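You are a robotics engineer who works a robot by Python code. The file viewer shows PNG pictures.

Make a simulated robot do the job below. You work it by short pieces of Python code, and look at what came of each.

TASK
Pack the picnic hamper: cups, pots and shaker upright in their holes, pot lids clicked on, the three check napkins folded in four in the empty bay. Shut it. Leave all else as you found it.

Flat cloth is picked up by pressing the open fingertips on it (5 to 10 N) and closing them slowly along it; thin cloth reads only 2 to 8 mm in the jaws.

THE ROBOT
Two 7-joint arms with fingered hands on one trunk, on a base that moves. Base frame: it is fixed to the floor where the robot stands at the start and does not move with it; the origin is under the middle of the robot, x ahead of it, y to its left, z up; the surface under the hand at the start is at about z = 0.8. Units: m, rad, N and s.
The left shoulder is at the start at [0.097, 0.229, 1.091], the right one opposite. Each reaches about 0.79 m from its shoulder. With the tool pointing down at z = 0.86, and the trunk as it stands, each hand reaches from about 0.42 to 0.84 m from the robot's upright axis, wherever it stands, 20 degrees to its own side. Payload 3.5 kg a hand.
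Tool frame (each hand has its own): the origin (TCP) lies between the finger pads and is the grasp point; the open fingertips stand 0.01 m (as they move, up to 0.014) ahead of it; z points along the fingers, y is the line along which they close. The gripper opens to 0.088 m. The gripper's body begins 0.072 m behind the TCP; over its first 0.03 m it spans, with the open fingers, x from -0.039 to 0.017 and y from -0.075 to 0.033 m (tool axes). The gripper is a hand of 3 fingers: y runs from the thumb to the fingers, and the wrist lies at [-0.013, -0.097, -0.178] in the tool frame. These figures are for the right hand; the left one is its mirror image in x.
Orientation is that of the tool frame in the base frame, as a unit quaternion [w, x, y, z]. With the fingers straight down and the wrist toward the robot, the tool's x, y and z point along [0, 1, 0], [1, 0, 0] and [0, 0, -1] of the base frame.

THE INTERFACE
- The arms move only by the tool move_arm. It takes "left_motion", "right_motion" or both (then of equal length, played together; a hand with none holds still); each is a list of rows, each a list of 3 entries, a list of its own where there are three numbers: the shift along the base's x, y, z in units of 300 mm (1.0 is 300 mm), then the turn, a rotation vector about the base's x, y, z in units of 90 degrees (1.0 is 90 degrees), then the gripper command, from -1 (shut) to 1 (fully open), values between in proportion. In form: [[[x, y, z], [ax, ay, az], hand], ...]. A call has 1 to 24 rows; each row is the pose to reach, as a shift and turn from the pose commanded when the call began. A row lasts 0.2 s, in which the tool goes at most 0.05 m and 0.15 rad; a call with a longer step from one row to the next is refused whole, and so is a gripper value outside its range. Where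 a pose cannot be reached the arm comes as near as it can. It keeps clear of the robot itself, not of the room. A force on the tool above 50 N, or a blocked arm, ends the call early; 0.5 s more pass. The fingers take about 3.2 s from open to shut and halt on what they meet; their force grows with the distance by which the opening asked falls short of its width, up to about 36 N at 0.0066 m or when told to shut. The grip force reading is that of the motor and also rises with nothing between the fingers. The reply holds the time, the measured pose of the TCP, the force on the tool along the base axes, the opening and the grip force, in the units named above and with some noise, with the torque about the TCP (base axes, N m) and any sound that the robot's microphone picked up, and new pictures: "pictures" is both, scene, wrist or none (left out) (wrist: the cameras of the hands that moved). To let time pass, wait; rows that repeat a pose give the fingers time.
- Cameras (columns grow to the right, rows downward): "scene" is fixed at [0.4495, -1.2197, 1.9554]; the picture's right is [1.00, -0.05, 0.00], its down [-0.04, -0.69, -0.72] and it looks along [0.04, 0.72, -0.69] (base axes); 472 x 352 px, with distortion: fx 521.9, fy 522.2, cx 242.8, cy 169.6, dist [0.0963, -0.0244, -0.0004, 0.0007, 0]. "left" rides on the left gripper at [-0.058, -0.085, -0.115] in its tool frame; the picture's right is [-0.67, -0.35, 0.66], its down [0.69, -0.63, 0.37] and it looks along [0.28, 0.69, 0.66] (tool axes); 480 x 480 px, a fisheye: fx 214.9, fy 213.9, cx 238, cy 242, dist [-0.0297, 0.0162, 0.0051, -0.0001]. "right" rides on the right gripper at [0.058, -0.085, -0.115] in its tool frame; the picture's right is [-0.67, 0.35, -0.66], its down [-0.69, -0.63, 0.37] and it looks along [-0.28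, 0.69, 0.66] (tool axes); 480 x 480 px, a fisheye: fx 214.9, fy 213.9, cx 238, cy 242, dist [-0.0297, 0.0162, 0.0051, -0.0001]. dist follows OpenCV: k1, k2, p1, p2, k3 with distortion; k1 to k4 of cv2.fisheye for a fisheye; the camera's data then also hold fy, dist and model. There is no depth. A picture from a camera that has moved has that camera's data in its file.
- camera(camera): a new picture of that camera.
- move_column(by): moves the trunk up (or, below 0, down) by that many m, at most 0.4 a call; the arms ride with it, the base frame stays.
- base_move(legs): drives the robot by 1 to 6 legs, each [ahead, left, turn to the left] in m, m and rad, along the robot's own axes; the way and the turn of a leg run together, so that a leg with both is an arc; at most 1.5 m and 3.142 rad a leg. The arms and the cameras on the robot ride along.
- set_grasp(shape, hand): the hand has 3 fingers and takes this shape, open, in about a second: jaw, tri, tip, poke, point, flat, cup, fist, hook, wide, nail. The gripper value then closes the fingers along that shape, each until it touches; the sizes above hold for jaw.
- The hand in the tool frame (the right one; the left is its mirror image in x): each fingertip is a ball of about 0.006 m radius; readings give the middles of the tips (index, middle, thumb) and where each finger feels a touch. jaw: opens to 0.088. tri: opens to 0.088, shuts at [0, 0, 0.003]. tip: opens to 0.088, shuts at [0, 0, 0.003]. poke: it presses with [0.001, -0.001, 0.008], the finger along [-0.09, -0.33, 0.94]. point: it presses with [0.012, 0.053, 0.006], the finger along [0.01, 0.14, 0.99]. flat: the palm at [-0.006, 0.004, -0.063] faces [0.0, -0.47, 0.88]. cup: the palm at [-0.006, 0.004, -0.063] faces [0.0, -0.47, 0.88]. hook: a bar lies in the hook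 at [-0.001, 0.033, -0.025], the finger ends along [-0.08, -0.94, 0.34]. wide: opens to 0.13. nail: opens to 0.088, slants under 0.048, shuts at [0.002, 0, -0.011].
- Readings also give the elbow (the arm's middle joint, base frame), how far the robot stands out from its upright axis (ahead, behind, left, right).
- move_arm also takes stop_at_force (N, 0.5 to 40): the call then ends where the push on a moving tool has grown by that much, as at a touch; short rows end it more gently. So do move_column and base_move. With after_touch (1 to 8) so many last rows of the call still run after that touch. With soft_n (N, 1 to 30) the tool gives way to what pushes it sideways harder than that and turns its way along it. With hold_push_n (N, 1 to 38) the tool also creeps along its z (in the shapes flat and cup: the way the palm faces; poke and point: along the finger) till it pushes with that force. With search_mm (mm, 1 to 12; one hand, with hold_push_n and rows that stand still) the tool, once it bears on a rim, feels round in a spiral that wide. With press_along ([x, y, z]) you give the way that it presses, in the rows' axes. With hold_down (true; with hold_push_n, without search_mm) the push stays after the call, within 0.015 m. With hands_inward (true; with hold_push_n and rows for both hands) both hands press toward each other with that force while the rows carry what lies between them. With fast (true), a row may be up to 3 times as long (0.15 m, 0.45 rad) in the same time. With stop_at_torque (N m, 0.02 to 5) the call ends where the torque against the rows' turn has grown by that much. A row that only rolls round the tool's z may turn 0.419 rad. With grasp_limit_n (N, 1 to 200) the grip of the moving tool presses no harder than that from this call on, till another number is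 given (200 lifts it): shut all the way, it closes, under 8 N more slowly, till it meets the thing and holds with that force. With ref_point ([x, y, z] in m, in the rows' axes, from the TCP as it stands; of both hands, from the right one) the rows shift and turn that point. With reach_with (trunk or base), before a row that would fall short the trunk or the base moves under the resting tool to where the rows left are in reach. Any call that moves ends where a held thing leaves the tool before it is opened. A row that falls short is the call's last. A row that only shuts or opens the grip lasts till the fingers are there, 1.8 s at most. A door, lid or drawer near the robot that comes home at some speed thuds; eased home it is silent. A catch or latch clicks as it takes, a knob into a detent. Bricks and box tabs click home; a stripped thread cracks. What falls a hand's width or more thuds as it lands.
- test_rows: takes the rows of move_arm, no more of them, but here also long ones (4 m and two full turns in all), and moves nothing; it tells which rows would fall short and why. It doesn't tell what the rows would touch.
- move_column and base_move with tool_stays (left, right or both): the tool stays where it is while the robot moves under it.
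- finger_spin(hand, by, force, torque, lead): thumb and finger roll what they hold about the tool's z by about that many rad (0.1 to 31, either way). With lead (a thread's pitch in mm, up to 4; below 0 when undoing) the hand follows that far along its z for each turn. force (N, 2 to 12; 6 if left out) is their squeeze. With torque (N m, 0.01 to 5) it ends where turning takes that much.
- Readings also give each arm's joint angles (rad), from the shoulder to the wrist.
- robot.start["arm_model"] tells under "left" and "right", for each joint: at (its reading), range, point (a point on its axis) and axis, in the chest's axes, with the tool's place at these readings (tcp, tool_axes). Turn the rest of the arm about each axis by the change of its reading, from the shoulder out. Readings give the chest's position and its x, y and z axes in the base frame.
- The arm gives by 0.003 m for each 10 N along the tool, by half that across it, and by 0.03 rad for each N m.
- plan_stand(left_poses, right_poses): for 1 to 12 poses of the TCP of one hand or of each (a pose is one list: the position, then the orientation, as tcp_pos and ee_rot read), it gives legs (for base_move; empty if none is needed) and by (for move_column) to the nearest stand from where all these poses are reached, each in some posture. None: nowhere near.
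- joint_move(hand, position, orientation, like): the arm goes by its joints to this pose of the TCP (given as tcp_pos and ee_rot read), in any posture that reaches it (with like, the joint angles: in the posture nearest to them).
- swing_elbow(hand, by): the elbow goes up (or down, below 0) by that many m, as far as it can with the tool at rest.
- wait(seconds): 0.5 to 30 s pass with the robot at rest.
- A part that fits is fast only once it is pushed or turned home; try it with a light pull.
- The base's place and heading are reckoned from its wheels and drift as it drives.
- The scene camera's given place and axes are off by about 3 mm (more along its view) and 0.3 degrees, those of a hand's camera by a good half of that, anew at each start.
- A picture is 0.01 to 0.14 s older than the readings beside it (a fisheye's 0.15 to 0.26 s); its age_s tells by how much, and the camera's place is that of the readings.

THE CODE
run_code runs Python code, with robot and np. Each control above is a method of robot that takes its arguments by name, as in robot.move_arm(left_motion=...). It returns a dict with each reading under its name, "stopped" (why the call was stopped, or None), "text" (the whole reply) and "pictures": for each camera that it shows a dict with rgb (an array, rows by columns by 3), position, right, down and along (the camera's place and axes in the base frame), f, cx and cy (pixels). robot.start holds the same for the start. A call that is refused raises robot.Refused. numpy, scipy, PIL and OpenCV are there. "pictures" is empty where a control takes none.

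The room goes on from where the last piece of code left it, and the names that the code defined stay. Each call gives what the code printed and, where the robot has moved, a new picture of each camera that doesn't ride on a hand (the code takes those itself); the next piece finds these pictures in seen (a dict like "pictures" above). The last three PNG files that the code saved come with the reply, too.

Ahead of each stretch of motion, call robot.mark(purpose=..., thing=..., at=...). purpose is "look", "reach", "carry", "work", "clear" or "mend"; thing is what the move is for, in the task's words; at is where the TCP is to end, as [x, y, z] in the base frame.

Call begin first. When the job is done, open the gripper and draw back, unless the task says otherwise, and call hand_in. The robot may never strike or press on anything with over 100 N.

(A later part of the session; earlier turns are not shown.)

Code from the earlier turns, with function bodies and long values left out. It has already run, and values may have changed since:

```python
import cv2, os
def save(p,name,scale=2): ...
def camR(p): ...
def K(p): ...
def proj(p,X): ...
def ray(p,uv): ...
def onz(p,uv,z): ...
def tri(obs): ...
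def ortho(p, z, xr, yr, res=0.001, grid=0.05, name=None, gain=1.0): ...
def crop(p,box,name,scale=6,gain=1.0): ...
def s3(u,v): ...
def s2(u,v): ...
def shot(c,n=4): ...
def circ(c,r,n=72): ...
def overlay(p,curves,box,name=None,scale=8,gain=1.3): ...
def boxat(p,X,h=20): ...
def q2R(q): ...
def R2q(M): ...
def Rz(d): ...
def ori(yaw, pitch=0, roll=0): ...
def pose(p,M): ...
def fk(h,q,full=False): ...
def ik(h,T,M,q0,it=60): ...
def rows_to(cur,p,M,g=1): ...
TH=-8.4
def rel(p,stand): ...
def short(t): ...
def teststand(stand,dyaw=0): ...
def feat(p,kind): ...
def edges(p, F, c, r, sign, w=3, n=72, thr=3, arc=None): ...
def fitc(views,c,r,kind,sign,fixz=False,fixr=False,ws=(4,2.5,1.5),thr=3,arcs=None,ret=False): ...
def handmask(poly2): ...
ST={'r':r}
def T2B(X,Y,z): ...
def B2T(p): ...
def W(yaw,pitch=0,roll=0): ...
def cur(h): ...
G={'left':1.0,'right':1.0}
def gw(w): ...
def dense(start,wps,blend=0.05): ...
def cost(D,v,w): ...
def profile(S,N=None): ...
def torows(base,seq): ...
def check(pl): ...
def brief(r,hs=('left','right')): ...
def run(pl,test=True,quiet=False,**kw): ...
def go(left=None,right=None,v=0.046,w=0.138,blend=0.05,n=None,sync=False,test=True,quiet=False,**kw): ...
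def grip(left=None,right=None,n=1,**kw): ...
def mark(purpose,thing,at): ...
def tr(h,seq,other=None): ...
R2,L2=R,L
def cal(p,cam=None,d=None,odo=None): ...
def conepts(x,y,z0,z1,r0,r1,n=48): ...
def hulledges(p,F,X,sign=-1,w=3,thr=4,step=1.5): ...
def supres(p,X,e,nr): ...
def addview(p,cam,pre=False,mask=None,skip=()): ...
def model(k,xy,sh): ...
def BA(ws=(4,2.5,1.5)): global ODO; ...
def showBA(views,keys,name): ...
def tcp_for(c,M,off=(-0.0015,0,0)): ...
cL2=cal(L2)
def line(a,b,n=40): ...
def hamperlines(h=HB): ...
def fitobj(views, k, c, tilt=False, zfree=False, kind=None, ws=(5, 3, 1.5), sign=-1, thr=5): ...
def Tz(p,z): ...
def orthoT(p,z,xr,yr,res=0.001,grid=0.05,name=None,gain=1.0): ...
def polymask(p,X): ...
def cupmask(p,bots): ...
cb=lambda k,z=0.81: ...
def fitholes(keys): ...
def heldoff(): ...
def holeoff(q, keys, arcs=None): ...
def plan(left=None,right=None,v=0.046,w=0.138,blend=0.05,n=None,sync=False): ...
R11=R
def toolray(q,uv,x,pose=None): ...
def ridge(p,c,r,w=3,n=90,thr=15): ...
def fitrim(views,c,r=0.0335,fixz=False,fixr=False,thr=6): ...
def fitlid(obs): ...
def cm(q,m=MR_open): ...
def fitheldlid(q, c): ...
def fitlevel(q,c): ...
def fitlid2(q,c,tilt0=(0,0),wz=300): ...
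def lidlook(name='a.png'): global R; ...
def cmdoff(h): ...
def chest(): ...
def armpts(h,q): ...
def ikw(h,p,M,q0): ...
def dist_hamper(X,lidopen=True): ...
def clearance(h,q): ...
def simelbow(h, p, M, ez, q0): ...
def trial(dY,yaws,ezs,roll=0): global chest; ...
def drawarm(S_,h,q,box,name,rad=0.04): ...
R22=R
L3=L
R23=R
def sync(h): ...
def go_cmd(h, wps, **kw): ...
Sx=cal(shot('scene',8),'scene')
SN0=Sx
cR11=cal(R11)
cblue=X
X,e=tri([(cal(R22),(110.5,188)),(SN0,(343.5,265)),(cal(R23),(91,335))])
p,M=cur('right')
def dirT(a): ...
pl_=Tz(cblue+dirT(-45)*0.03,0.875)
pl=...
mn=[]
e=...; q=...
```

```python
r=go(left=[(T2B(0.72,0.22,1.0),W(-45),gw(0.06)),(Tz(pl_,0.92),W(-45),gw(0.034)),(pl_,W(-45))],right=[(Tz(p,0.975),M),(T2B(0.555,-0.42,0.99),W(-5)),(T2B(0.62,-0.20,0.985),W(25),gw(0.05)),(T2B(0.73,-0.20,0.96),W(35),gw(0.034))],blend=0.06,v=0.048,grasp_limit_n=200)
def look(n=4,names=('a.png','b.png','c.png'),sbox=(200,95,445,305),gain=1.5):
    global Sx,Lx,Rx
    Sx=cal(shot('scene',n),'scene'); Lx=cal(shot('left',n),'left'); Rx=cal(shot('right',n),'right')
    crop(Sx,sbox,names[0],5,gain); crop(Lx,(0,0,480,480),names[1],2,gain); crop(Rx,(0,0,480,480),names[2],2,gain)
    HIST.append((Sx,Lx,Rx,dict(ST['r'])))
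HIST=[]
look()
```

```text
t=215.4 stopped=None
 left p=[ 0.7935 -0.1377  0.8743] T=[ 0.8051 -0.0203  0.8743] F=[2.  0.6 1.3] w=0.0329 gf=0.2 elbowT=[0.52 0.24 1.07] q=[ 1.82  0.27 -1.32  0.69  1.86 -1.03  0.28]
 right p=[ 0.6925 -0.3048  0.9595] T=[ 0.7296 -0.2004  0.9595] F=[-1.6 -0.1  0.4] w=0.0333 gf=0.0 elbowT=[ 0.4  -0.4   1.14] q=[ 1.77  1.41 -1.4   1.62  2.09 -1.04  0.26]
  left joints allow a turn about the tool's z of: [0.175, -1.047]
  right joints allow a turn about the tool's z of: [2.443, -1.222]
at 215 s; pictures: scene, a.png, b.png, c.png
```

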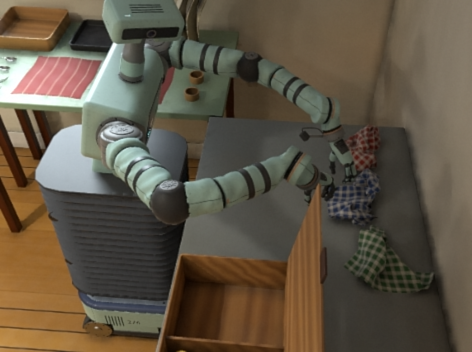

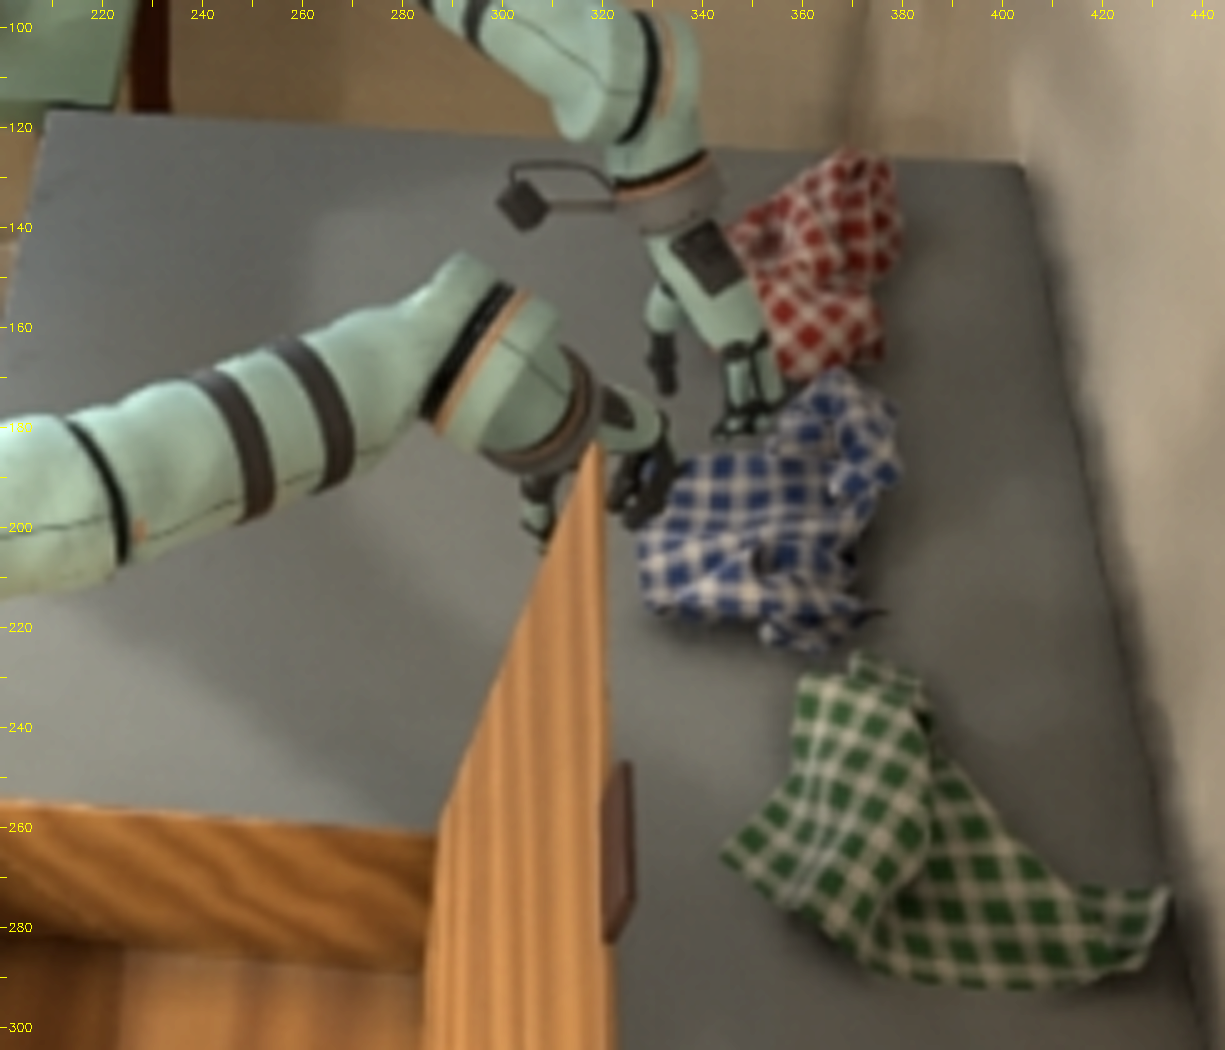

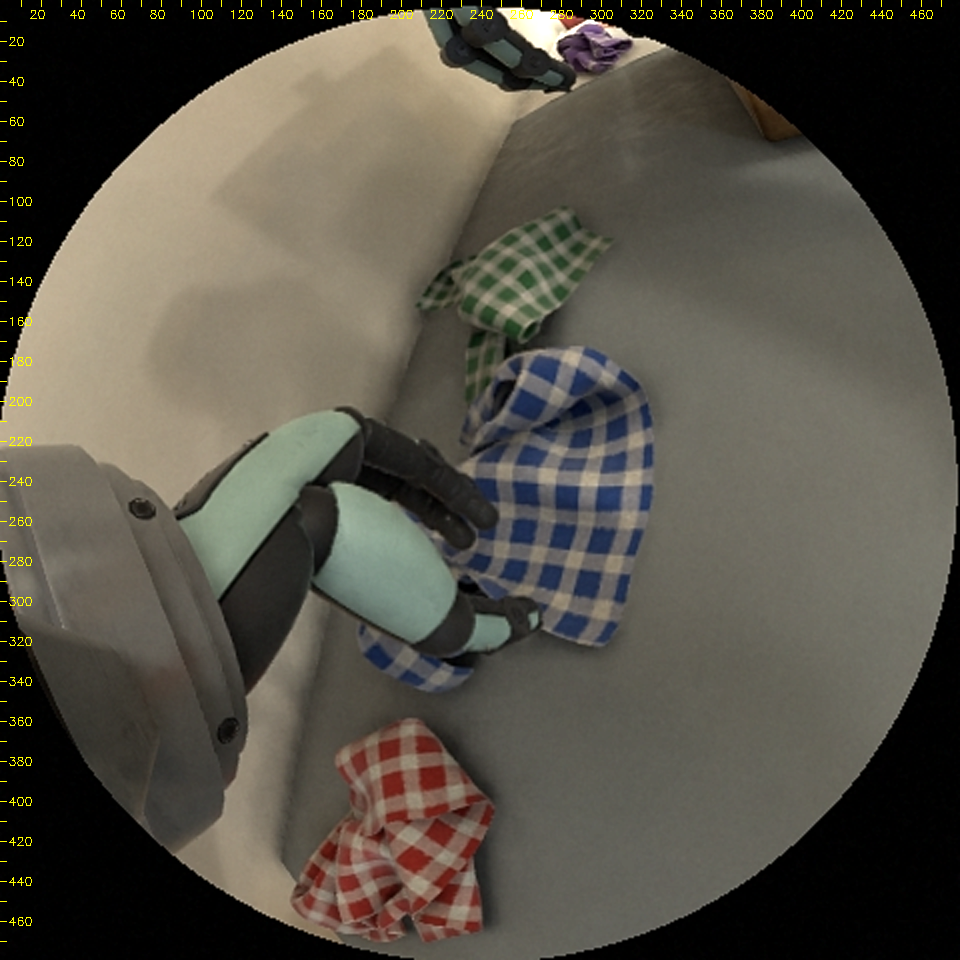

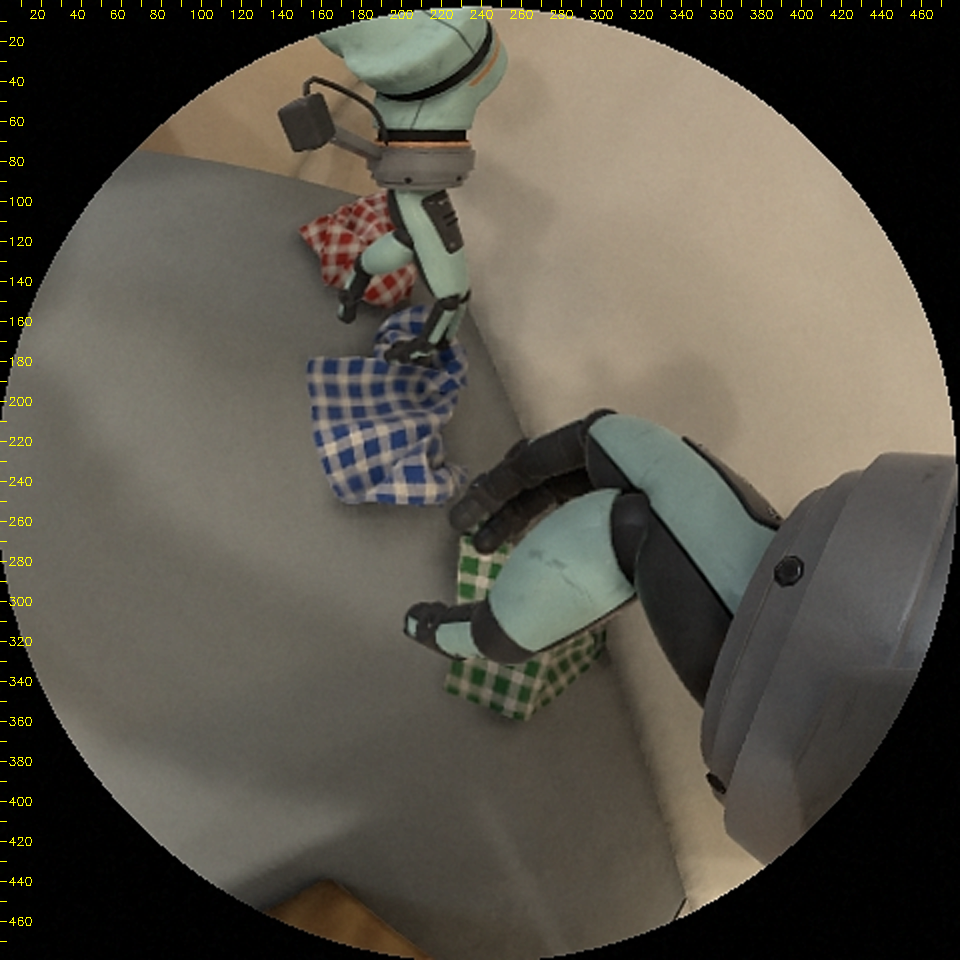

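```python
X,e=tri([(Lx,(302,322)),(Rx,(153.5,179))]); print(B2T(X).round(4),e)
def press_close(hs,push=7,nclose=10,nstill=4):
    pl={}
    for h in hs:
        p,M=cur(h); g0=G[h]
        pl[h]=[(p,M,g0)]*nstill+[(p,M,g0+(-1-g0)*(i+1)/nclose) for i in range(nclose)]+[(p,M,-1)]*2
    return run(pl,test=False,hold_push_n=push)
pl_=Tz(cblue+dirT(-45)*0.031,0.816)
mark('reach','blue napkin',Tz(pl_,0.81))
r=go(left=[(pl_,W(-45))],v=0.02)
mark('work','blue napkin',Tz(pl_,0.81))
r=press_close(['left'])
print(r['left_fingertips'],cmdoff('left').round(4))
look(3)
```

```text
[0.7855 0.     0.808 ] [0.0002, 0.0002]
t=217.2 stopped=None
 left p=[ 0.7941 -0.1405  0.8162] T=[ 0.8061 -0.023   0.8162] F=[1.1 0.5 0.4] w=0.0329 gf=0.1 elbowT=[0.51 0.22 1.03] q=[ 1.73  0.18 -1.31  0.57  1.81 -0.94  0.16]
  left joints allow a turn about the tool's z of: [0.0, -0.873]
t=222.2 stopped=None
 left p=[ 0.7933 -0.1405  0.8092] T=[ 0.8053 -0.0231  0.8092] F=[-0.4  0.1  7.3] w=0.0038 gf=35.9 elbowT=[0.51 0.22 1.03] q=[ 1.72  0.17 -1.3   0.55  1.8  -0.93  0.14]
  left_mean force: [1.22, -0.25, 5.74]
  right_mean force: [-1.42, -0.06, 0.41]
  left joints allow a turn about the tool's z of: [0.0, -0.873]
[[-0.0034, 0.0079, 0.0018], [0.0106, 0.0058, 0.0026], [0.0004, -0.0039, 0.0005]] [ 0.0001 -0.     -0.0022]
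at 222 s; pictures: scene, a.png, b.png, c.png
```

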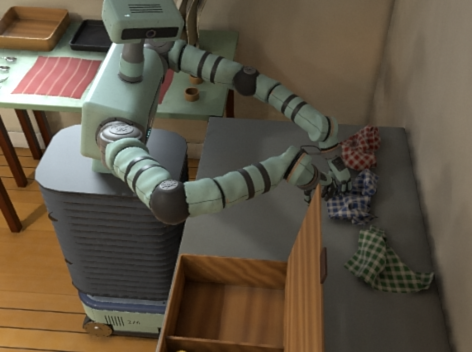

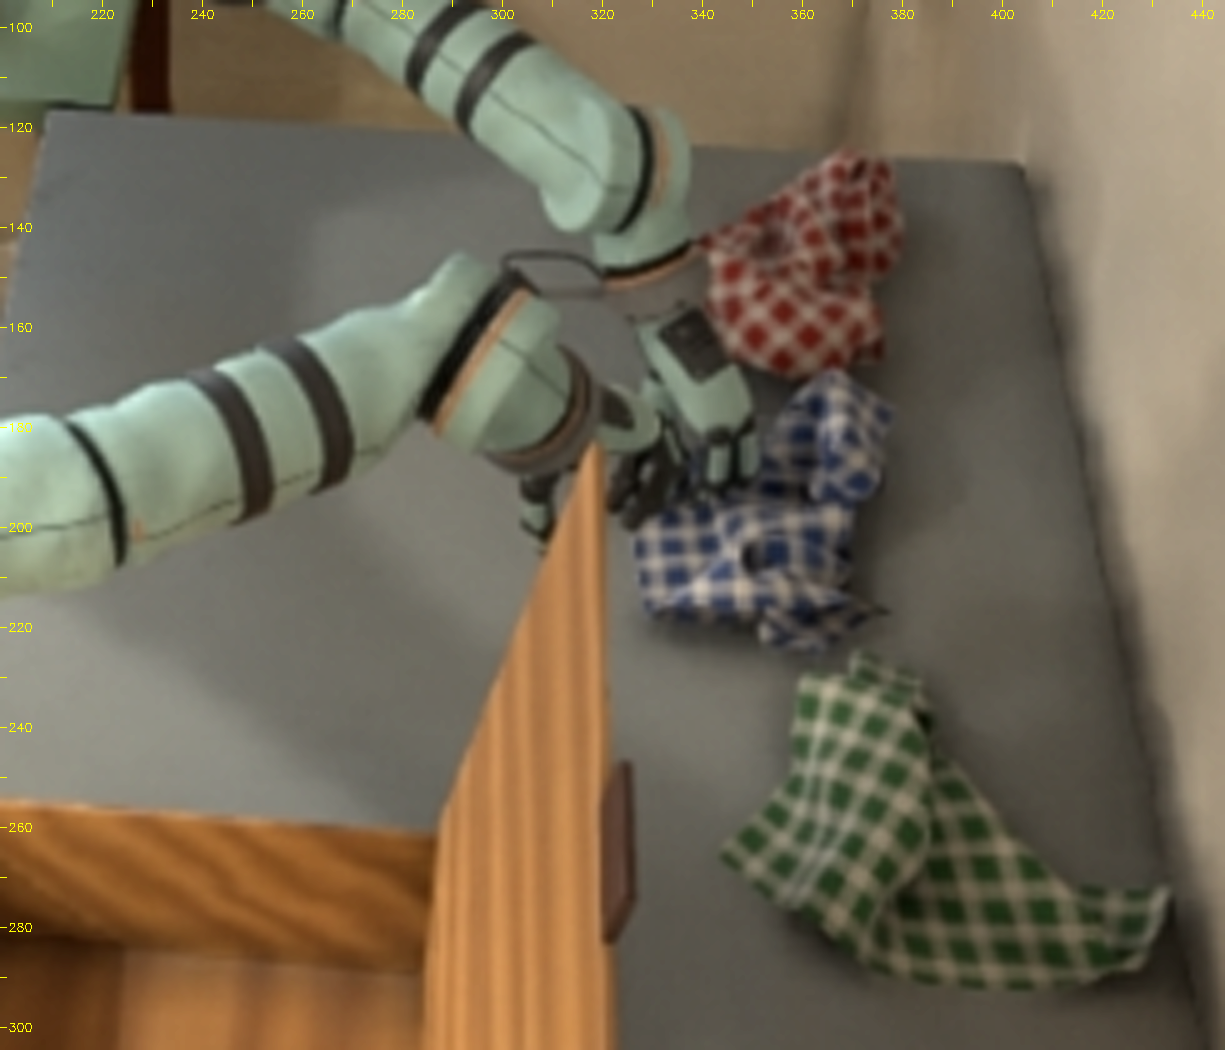

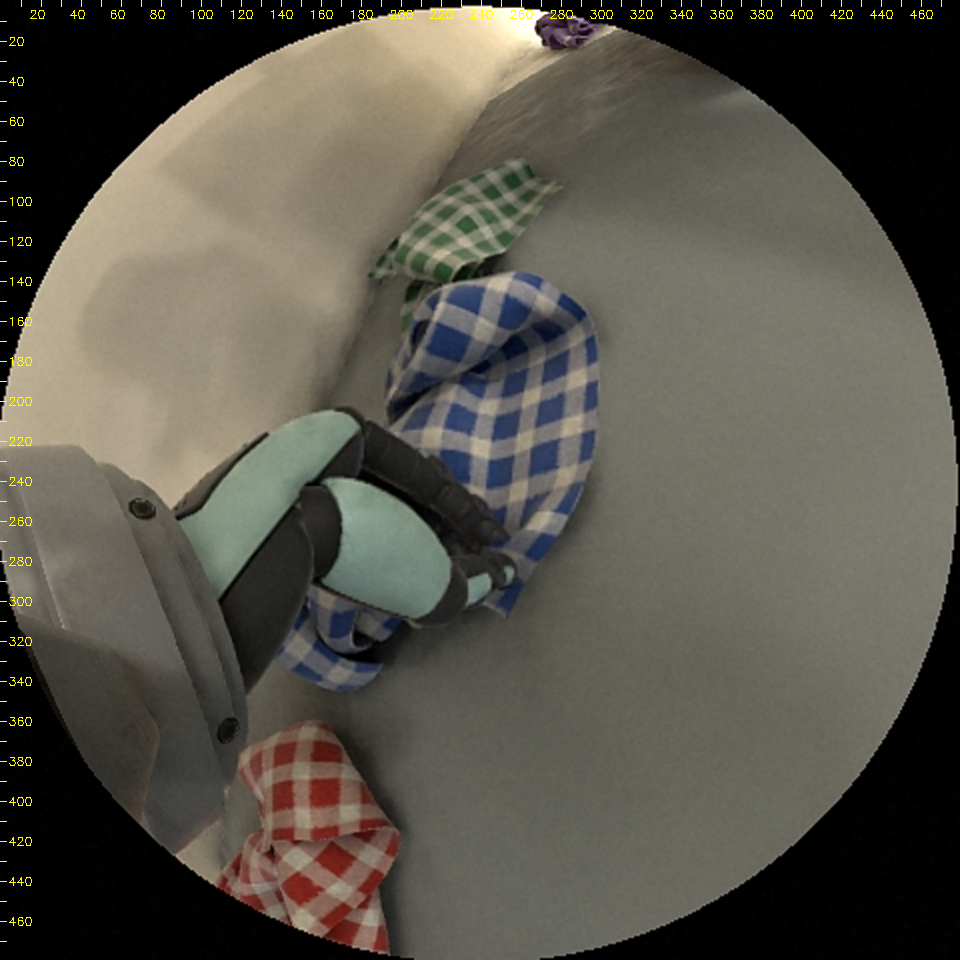

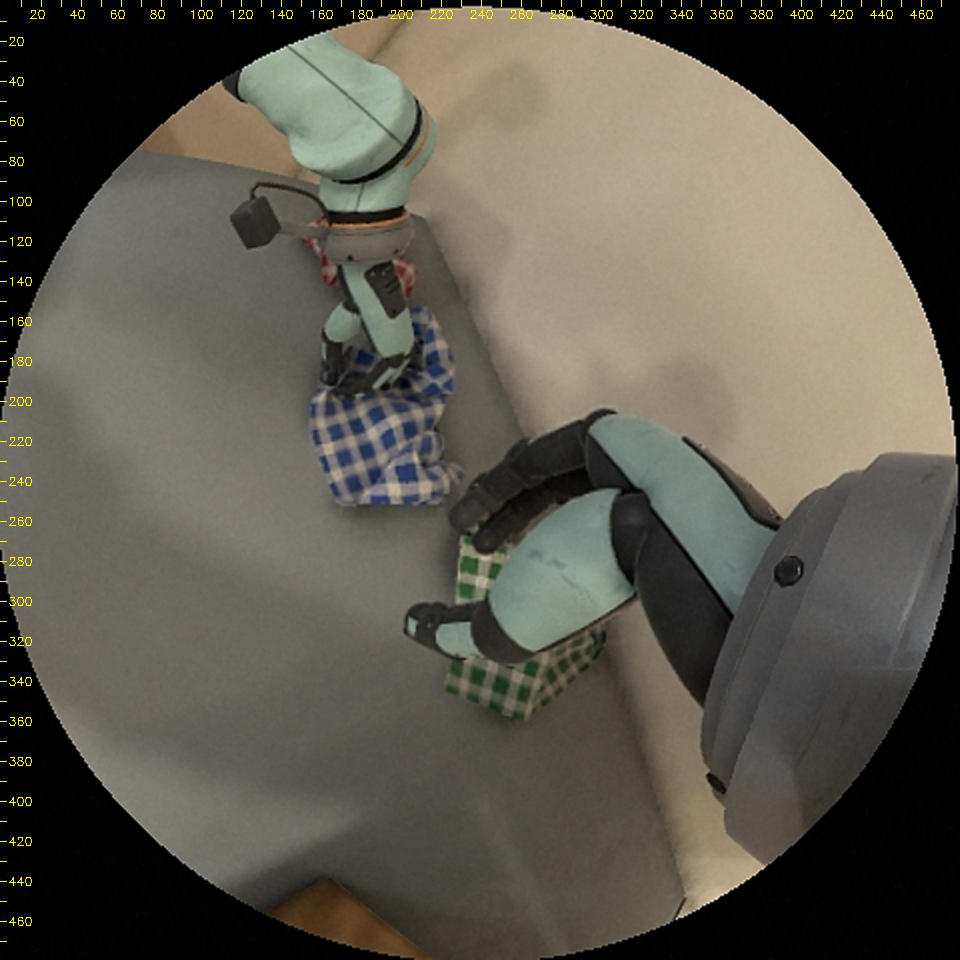

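```python
def simclear(pl,h='right',q=None):
    q=np.array(ST['r'][h+'_joint angles']) if q is None else q; mn=[]
    for p_,M_,_ in pl[h]:
        q,e=ikw(h,p_,M_,q); c=clearance(h,q); k=min(c,key=lambda k:min(c[k])); mn.append((min(c[k]),k))
    return min(mn),q.round(2)
p,M=cur('left')
for roll in (50,70):
    pl=plan(left=[(p+[-0.005,0,0.06],M),(T2B(0.74,0.05,1.02),M),(T2B(0.66,0.14,1.22),W(-45))],right=[(T2B(0.70,-0.17,0.98),W(20,0,roll*0.4)),(T2B(0.64,-0.09,0.99),W(5,0,roll),gw(0.05))],blend=0.06,v=0.03)
    print(len(pl['left']),check(pl),simclear(pl))
```

```text
18 [] ((0.056, 'fore'), array([ 1.73,  1.61, -1.48,  2.11,  1.92, -0.39,  1.12]))
18 [] ((0.045, 'fore'), array([ 1.23,  1.58, -1.08,  2.06,  2.81, -0.23,  0.21]))
at 222 s; pictures: scene
```

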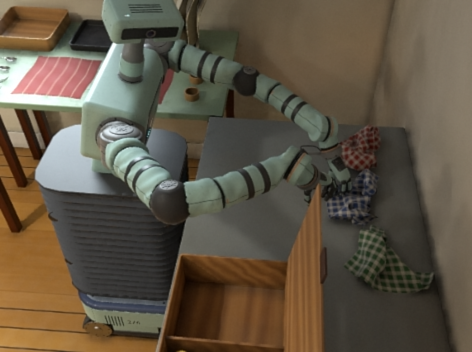

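```python
def camat(h,p,M):
    s=1 if h=='right' else -1
    q=dict(Rx if h=='right' else Lx); q['position']=p+M@[0.058*s,-0.085,-0.115]
    q['right']=M@[-0.67,0.35*s,-0.66*s]; q['down']=M@[-0.69*s,-0.63,0.37]; q['along']=M@[-0.28*s,0.69,0.66]; return q
pr,Mr=T2B(0.66,-0.13,0.99),W(35,0,35)
print(proj(camat('right',pr,Mr),[T2B(0.66,0.14,z) for z in (1.2,1.1,1.0,0.9,0.82)]).round())
mark('carry','blue napkin',T2B(0.66,0.14,1.22))
r=go_cmd('left',[(p+[-0.005,0,0.06],M),(T2B(0.74,0.05,1.02),M),(T2B(0.66,0.14,1.22),W(-45))],right=[(pr,Mr,gw(0.05))],blend=0.06,v=0.03)
look(3,sbox=(200,30,445,260))
```

```text
[[141.  16.]
 [137.  83.]
 [138. 144.]
 [143. 196.]
 [148. 228.]]
t=227.0 stopped=None
 left p=[0.6739 0.0418 1.2192] T=[0.6606 0.1398 1.2192] F=[0.4 0.8 1.5] w=0.0024 gf=36.1 elbowT=[0.44 0.41 1.25] q=[ 2.3   1.   -1.19  1.32  2.46 -1.74  0.72]
 right p=[ 0.6342 -0.2248  0.9904] T=[ 0.6602 -0.1297  0.9904] F=[ 0.4 -2.5  1.1] w=0.0490 gf=0.1 elbowT=[ 0.39 -0.42  1.13] q=[ 1.65  1.45 -1.28  1.68  2.66 -1.07  0.28]
  left joints allow a turn about the tool's z of: [0.698, -1.745]
  right joints allow a turn about the tool's z of: [1.92, -0.873]
at 231 s; pictures: scene, a.png, b.png, c.png
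```

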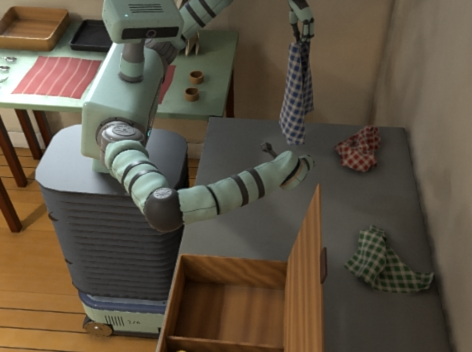

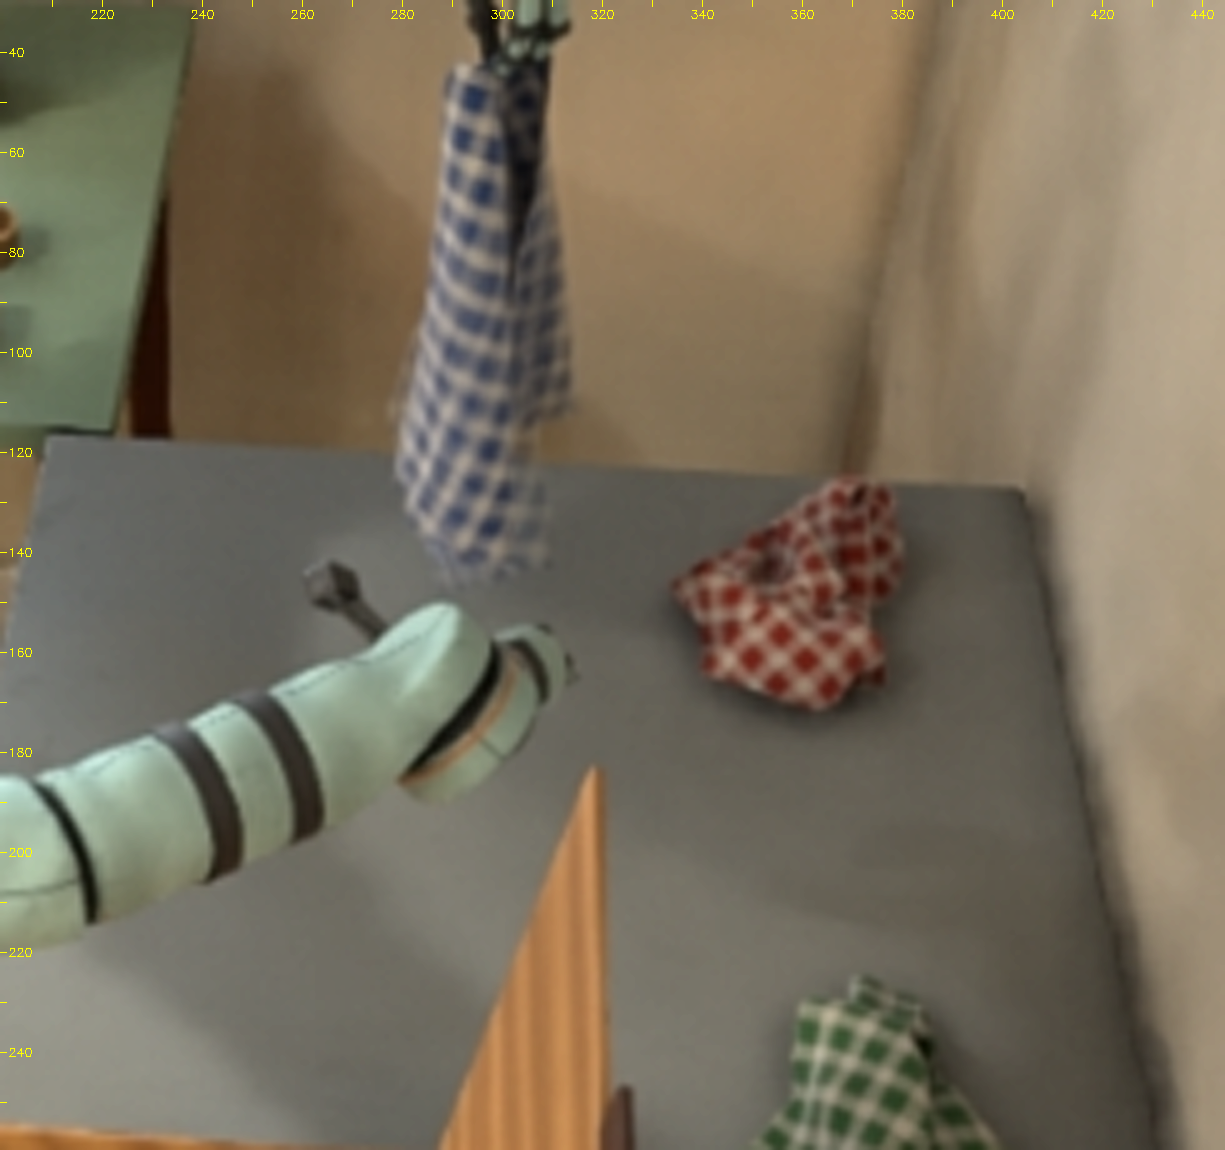

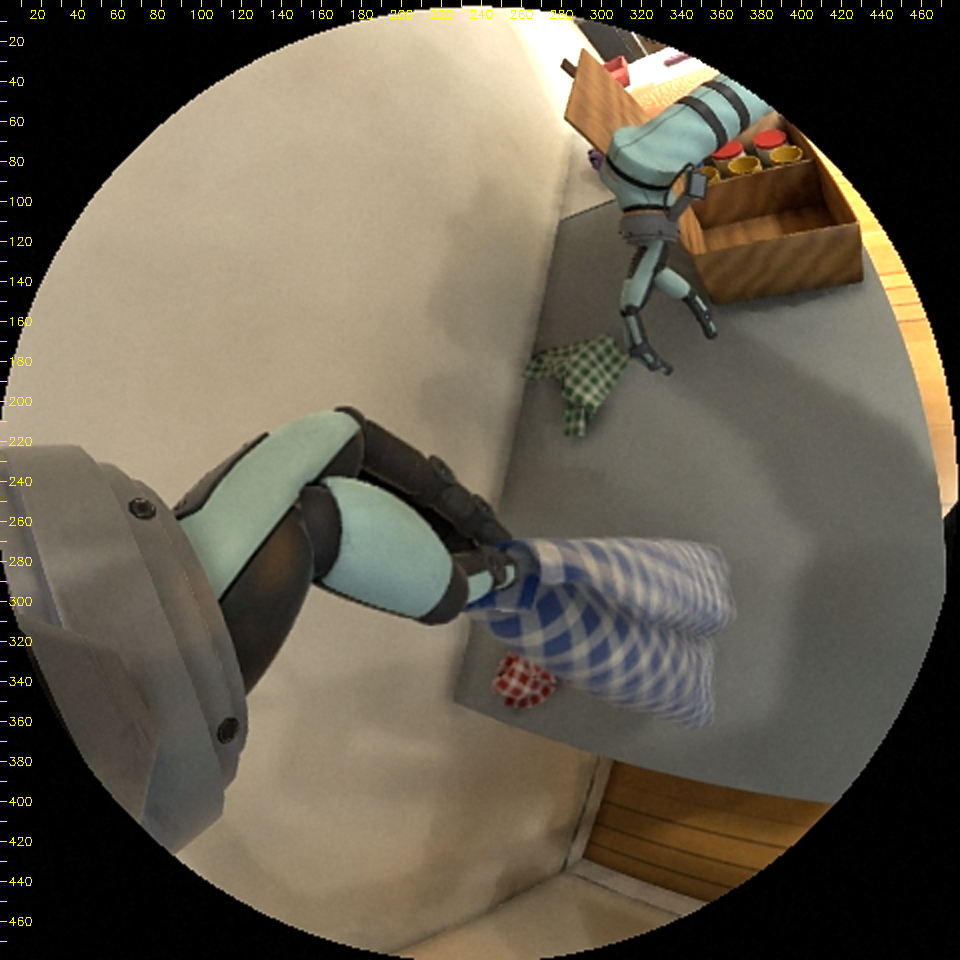

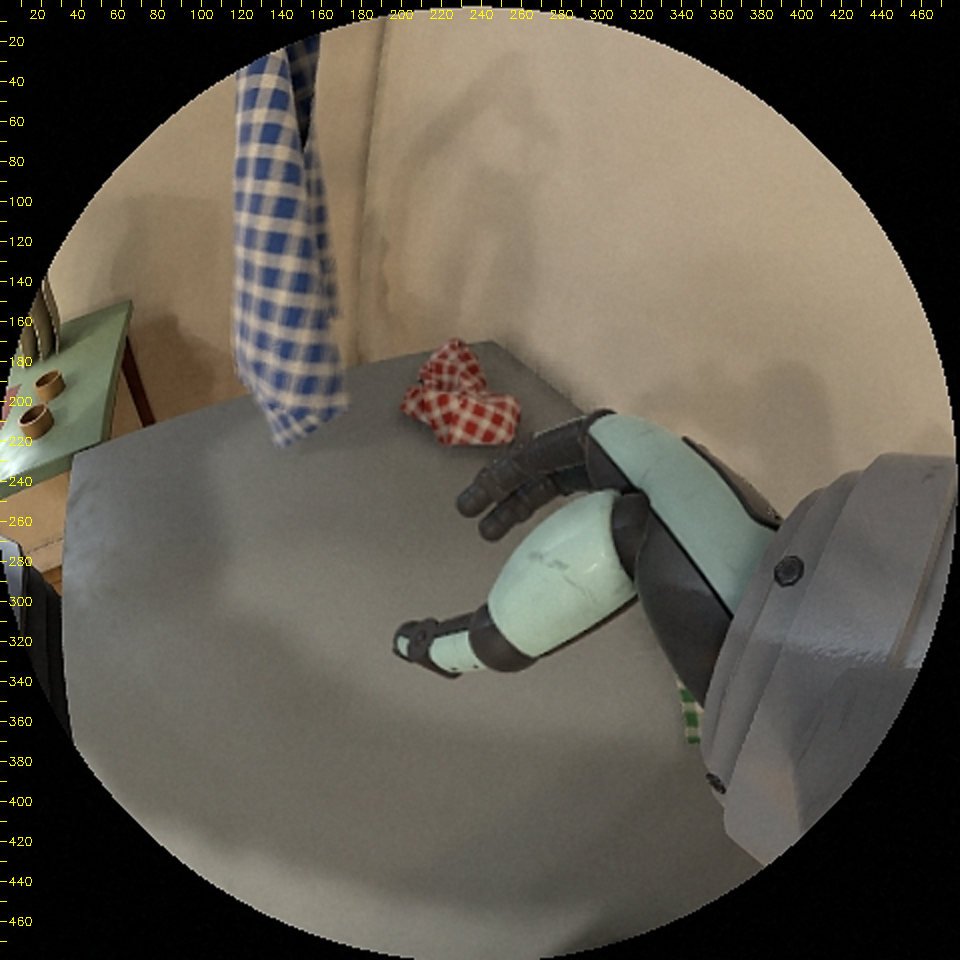

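```python
def still(c,n=3,maxit=12):
    # wait (by pictures) until two shots agree
    a=shot(c,1)
    for i in range(maxit):
        b=shot(c,1); d=cv2.GaussianBlur(np.abs(a['rgb'].astype(float)-b['rgb']).mean(2),(0,0),2).max(); a=b
        if d<9: break
    return d
print(still('right'))
look(3,sbox=(200,30,445,260))
crop(Sx,(265,30,335,160),'a.png',8,1.7); crop(Rx,(100,10,200,240),'c.png',5,1.7); crop(Lx,(225,250,385,380),'b.png',6,1.5);
```

```text
5.553395506073495
at 234 s; pictures: a.png, c.png, b.png
```

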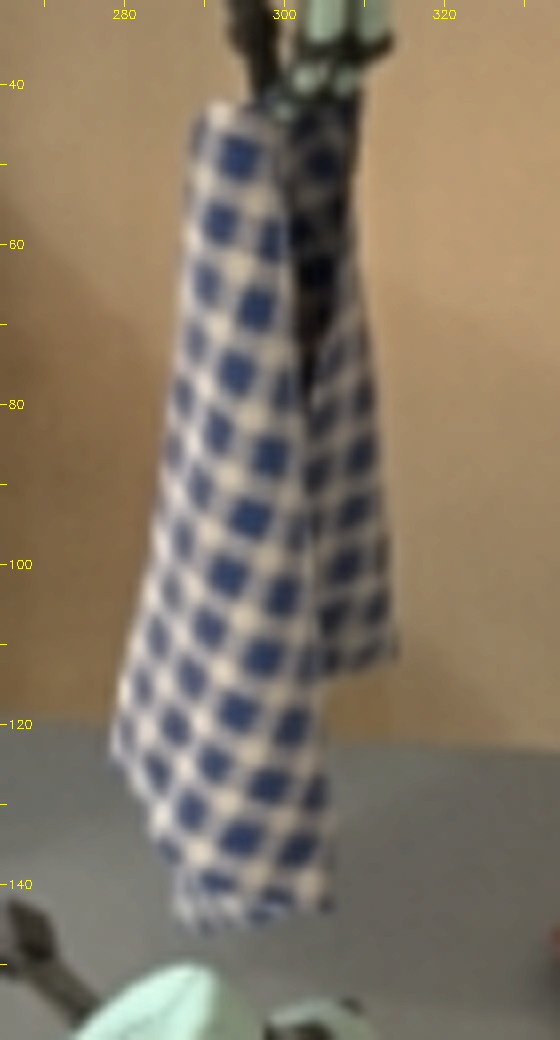

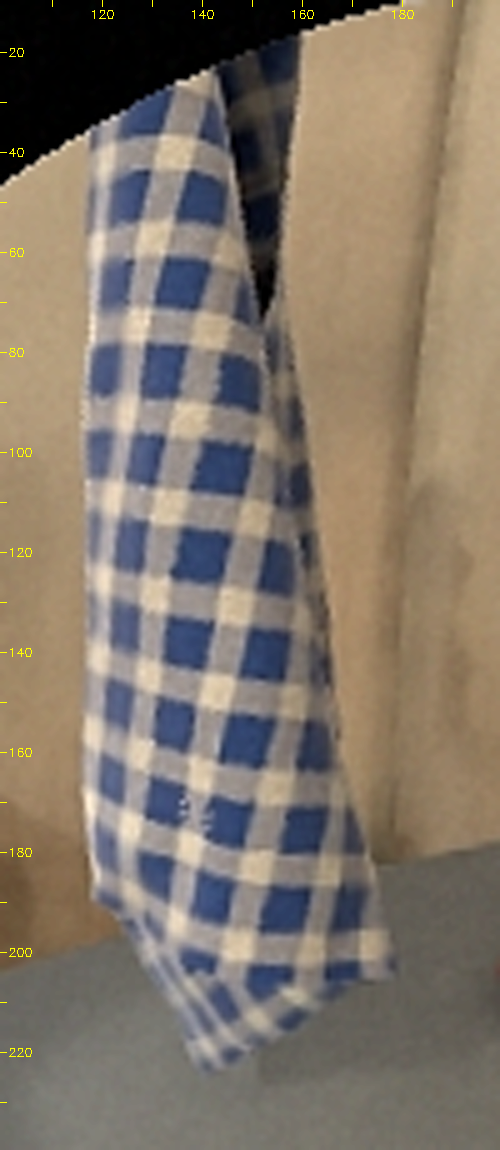

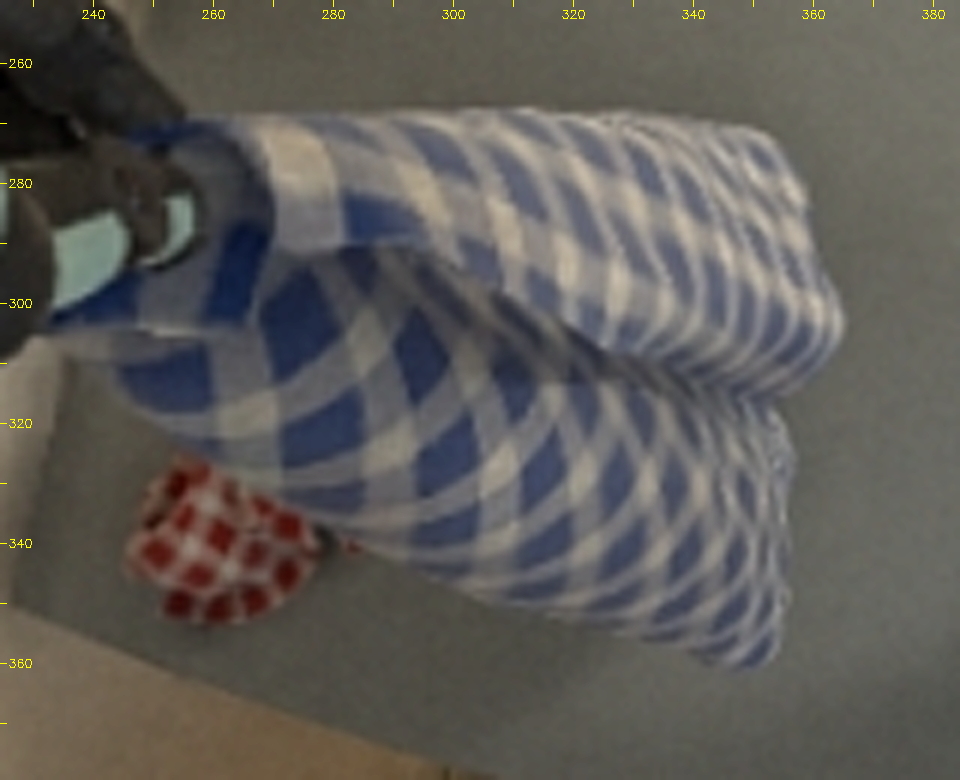

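```python
def T3(*obs):
    X,e=tri(list(obs)); return B2T(X).round(4),e
print('C1',T3((Sx,(306.3,143.5)),(Rx,(179.5,204))))
print('low',T3((Sx,(288,146)),(Rx,(141,224))))
def epi(pa,uva,pb,zs=None):
    d=ray(pa,uva)[0]; ts=np.arange(0.15,2.0,0.002); X=pa['position']+ts[:,None]*d; XT=X@Rz(-TH).T
    ok=(X[:,2]>0.79)&(XT[:,0]>0.4)&(XT[:,0]<1.05)&(abs(XT[:,1]-0.1)<0.3); return X[ok]
overlay(Sx,[epi(Rx,uv,Sx)[::2] for uv in ((179.5,204),(141,224),(119,188),(152.5,75))],(265,30,335,160),'a.png',8,1.7)
overlay(Rx,[epi(Sx,uv,Rx)[::2] for uv in ((314,111.5),(306.3,143.5),(278.5,123))],(100,10,200,240),'c.png',5,1.7);
```

```text
C1 (array([0.7056, 0.0656, 0.9154]), [0.0003, 0.0003])
low (array([0.6537, 0.1699, 0.8101]), [0.0005, 0.0005])
at 234 s; pictures: a.png, c.png
```

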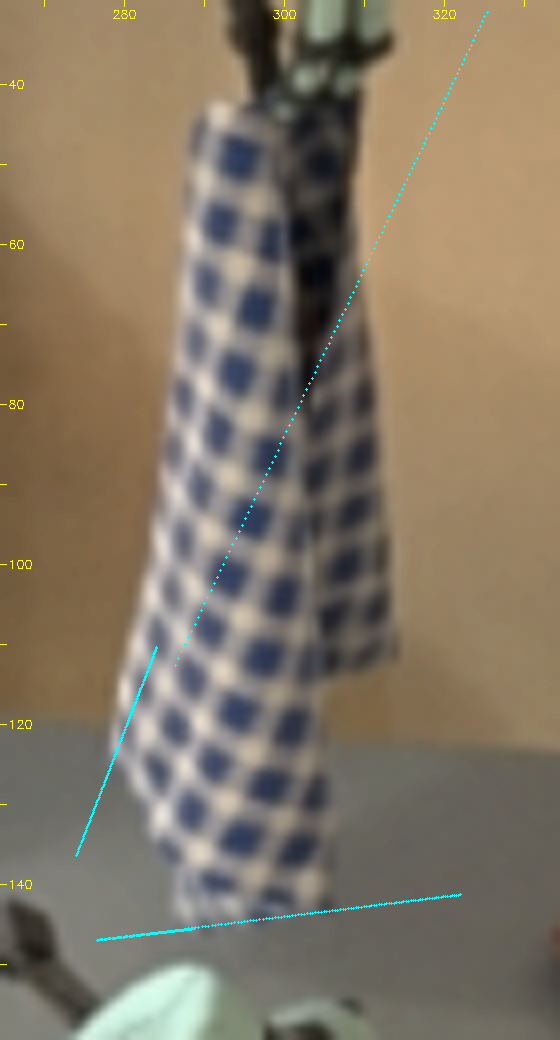

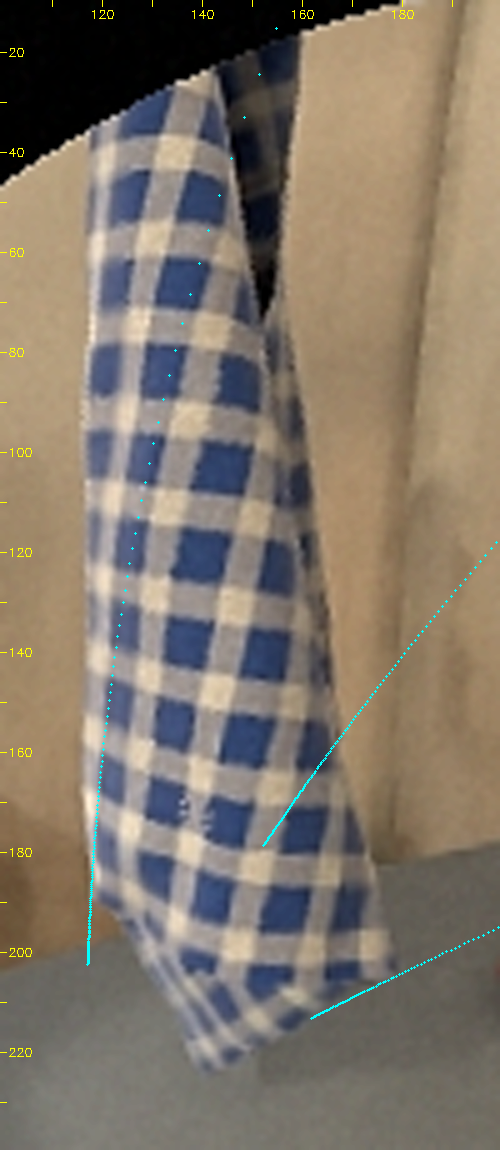

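```python
PP=[]
for a,b in [((301.5,135.5),(169,190)),((294.7,134),(155,191.5)),((288.5,130.5),(142,189)),((298,127.7),(161.5,172)),((291.3,125),(146.5,173)),((301,120),(163,158)),((294,118.5),(149,157))]:
    X,e=T3((Sx,a),(Rx,b)); print(X,e); PP.append(X)
PP=np.array(PP+[[0.7056,0.0656,0.9154]]); u,s_,vt=np.linalg.svd(PP[[0,1,3,5,7]]-PP[[0,1,3,5,7]].mean(0)); print(vt,s_)
```

```text
[0.6887 0.0642 0.9473] [0.0005, 0.0005]
[0.6683 0.0686 0.9481] [0.0006, 0.0006]
[0.6496 0.0728 0.9562] [0.0001, 0.0001]
[0.6754 0.0531 0.9857] [0.0008, 0.0008]
[0.6565 0.0642 0.9845] [0.0003, 0.0003]
[0.6838 0.0744 0.9968] [0.0002, 0.0002]
[0.6629 0.0704 1.0043] [0.0002, 0.0002]
[[-0.27011764 -0.00729187  0.96279972]
 [ 0.94930821  0.16496616  0.26758193]
 [ 0.16078054 -0.98627227  0.03763803]] [0.06779344 0.02276556 0.01535742]
at 234 s; pictures: none, as the robot has not moved
```

```python
gp=T2B(0.687,0.065,0.934); Mg=W(68,0,28)
pre=gp+T2B(0.05,-0.012,0.012)
pl=plan(right=[(T2B(0.735,-0.05,0.965),W(58,0,30)),(pre,Mg)],blend=0.05,v=0.035)
pl2=dict(right=pl['right']+[(gp,Mg,G['right'])]); print(check(pl2))
mark('reach','blue napkin',gp)
r=run(pl)
print(still('right'))
look(3)
crop(Sx,(265,70,355,180),'a.png',8,1.7);
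```

```text
[]
t=236.2 stopped=None
 right p=[ 0.738  -0.0545  0.946 ] T=[0.738  0.0539 0.946 ] F=[ 1.  -1.3  0.5] w=0.0490 gf=0.0 elbowT=[ 0.52 -0.19  1.06] q=[ 1.69  0.48 -0.88  0.69  2.51 -1.76  0.06]
  right joints allow a turn about the tool's z of: [1.92, -0.175]
8.597461834953503
at 237 s; pictures: scene, b.png, c.png, a.png
```

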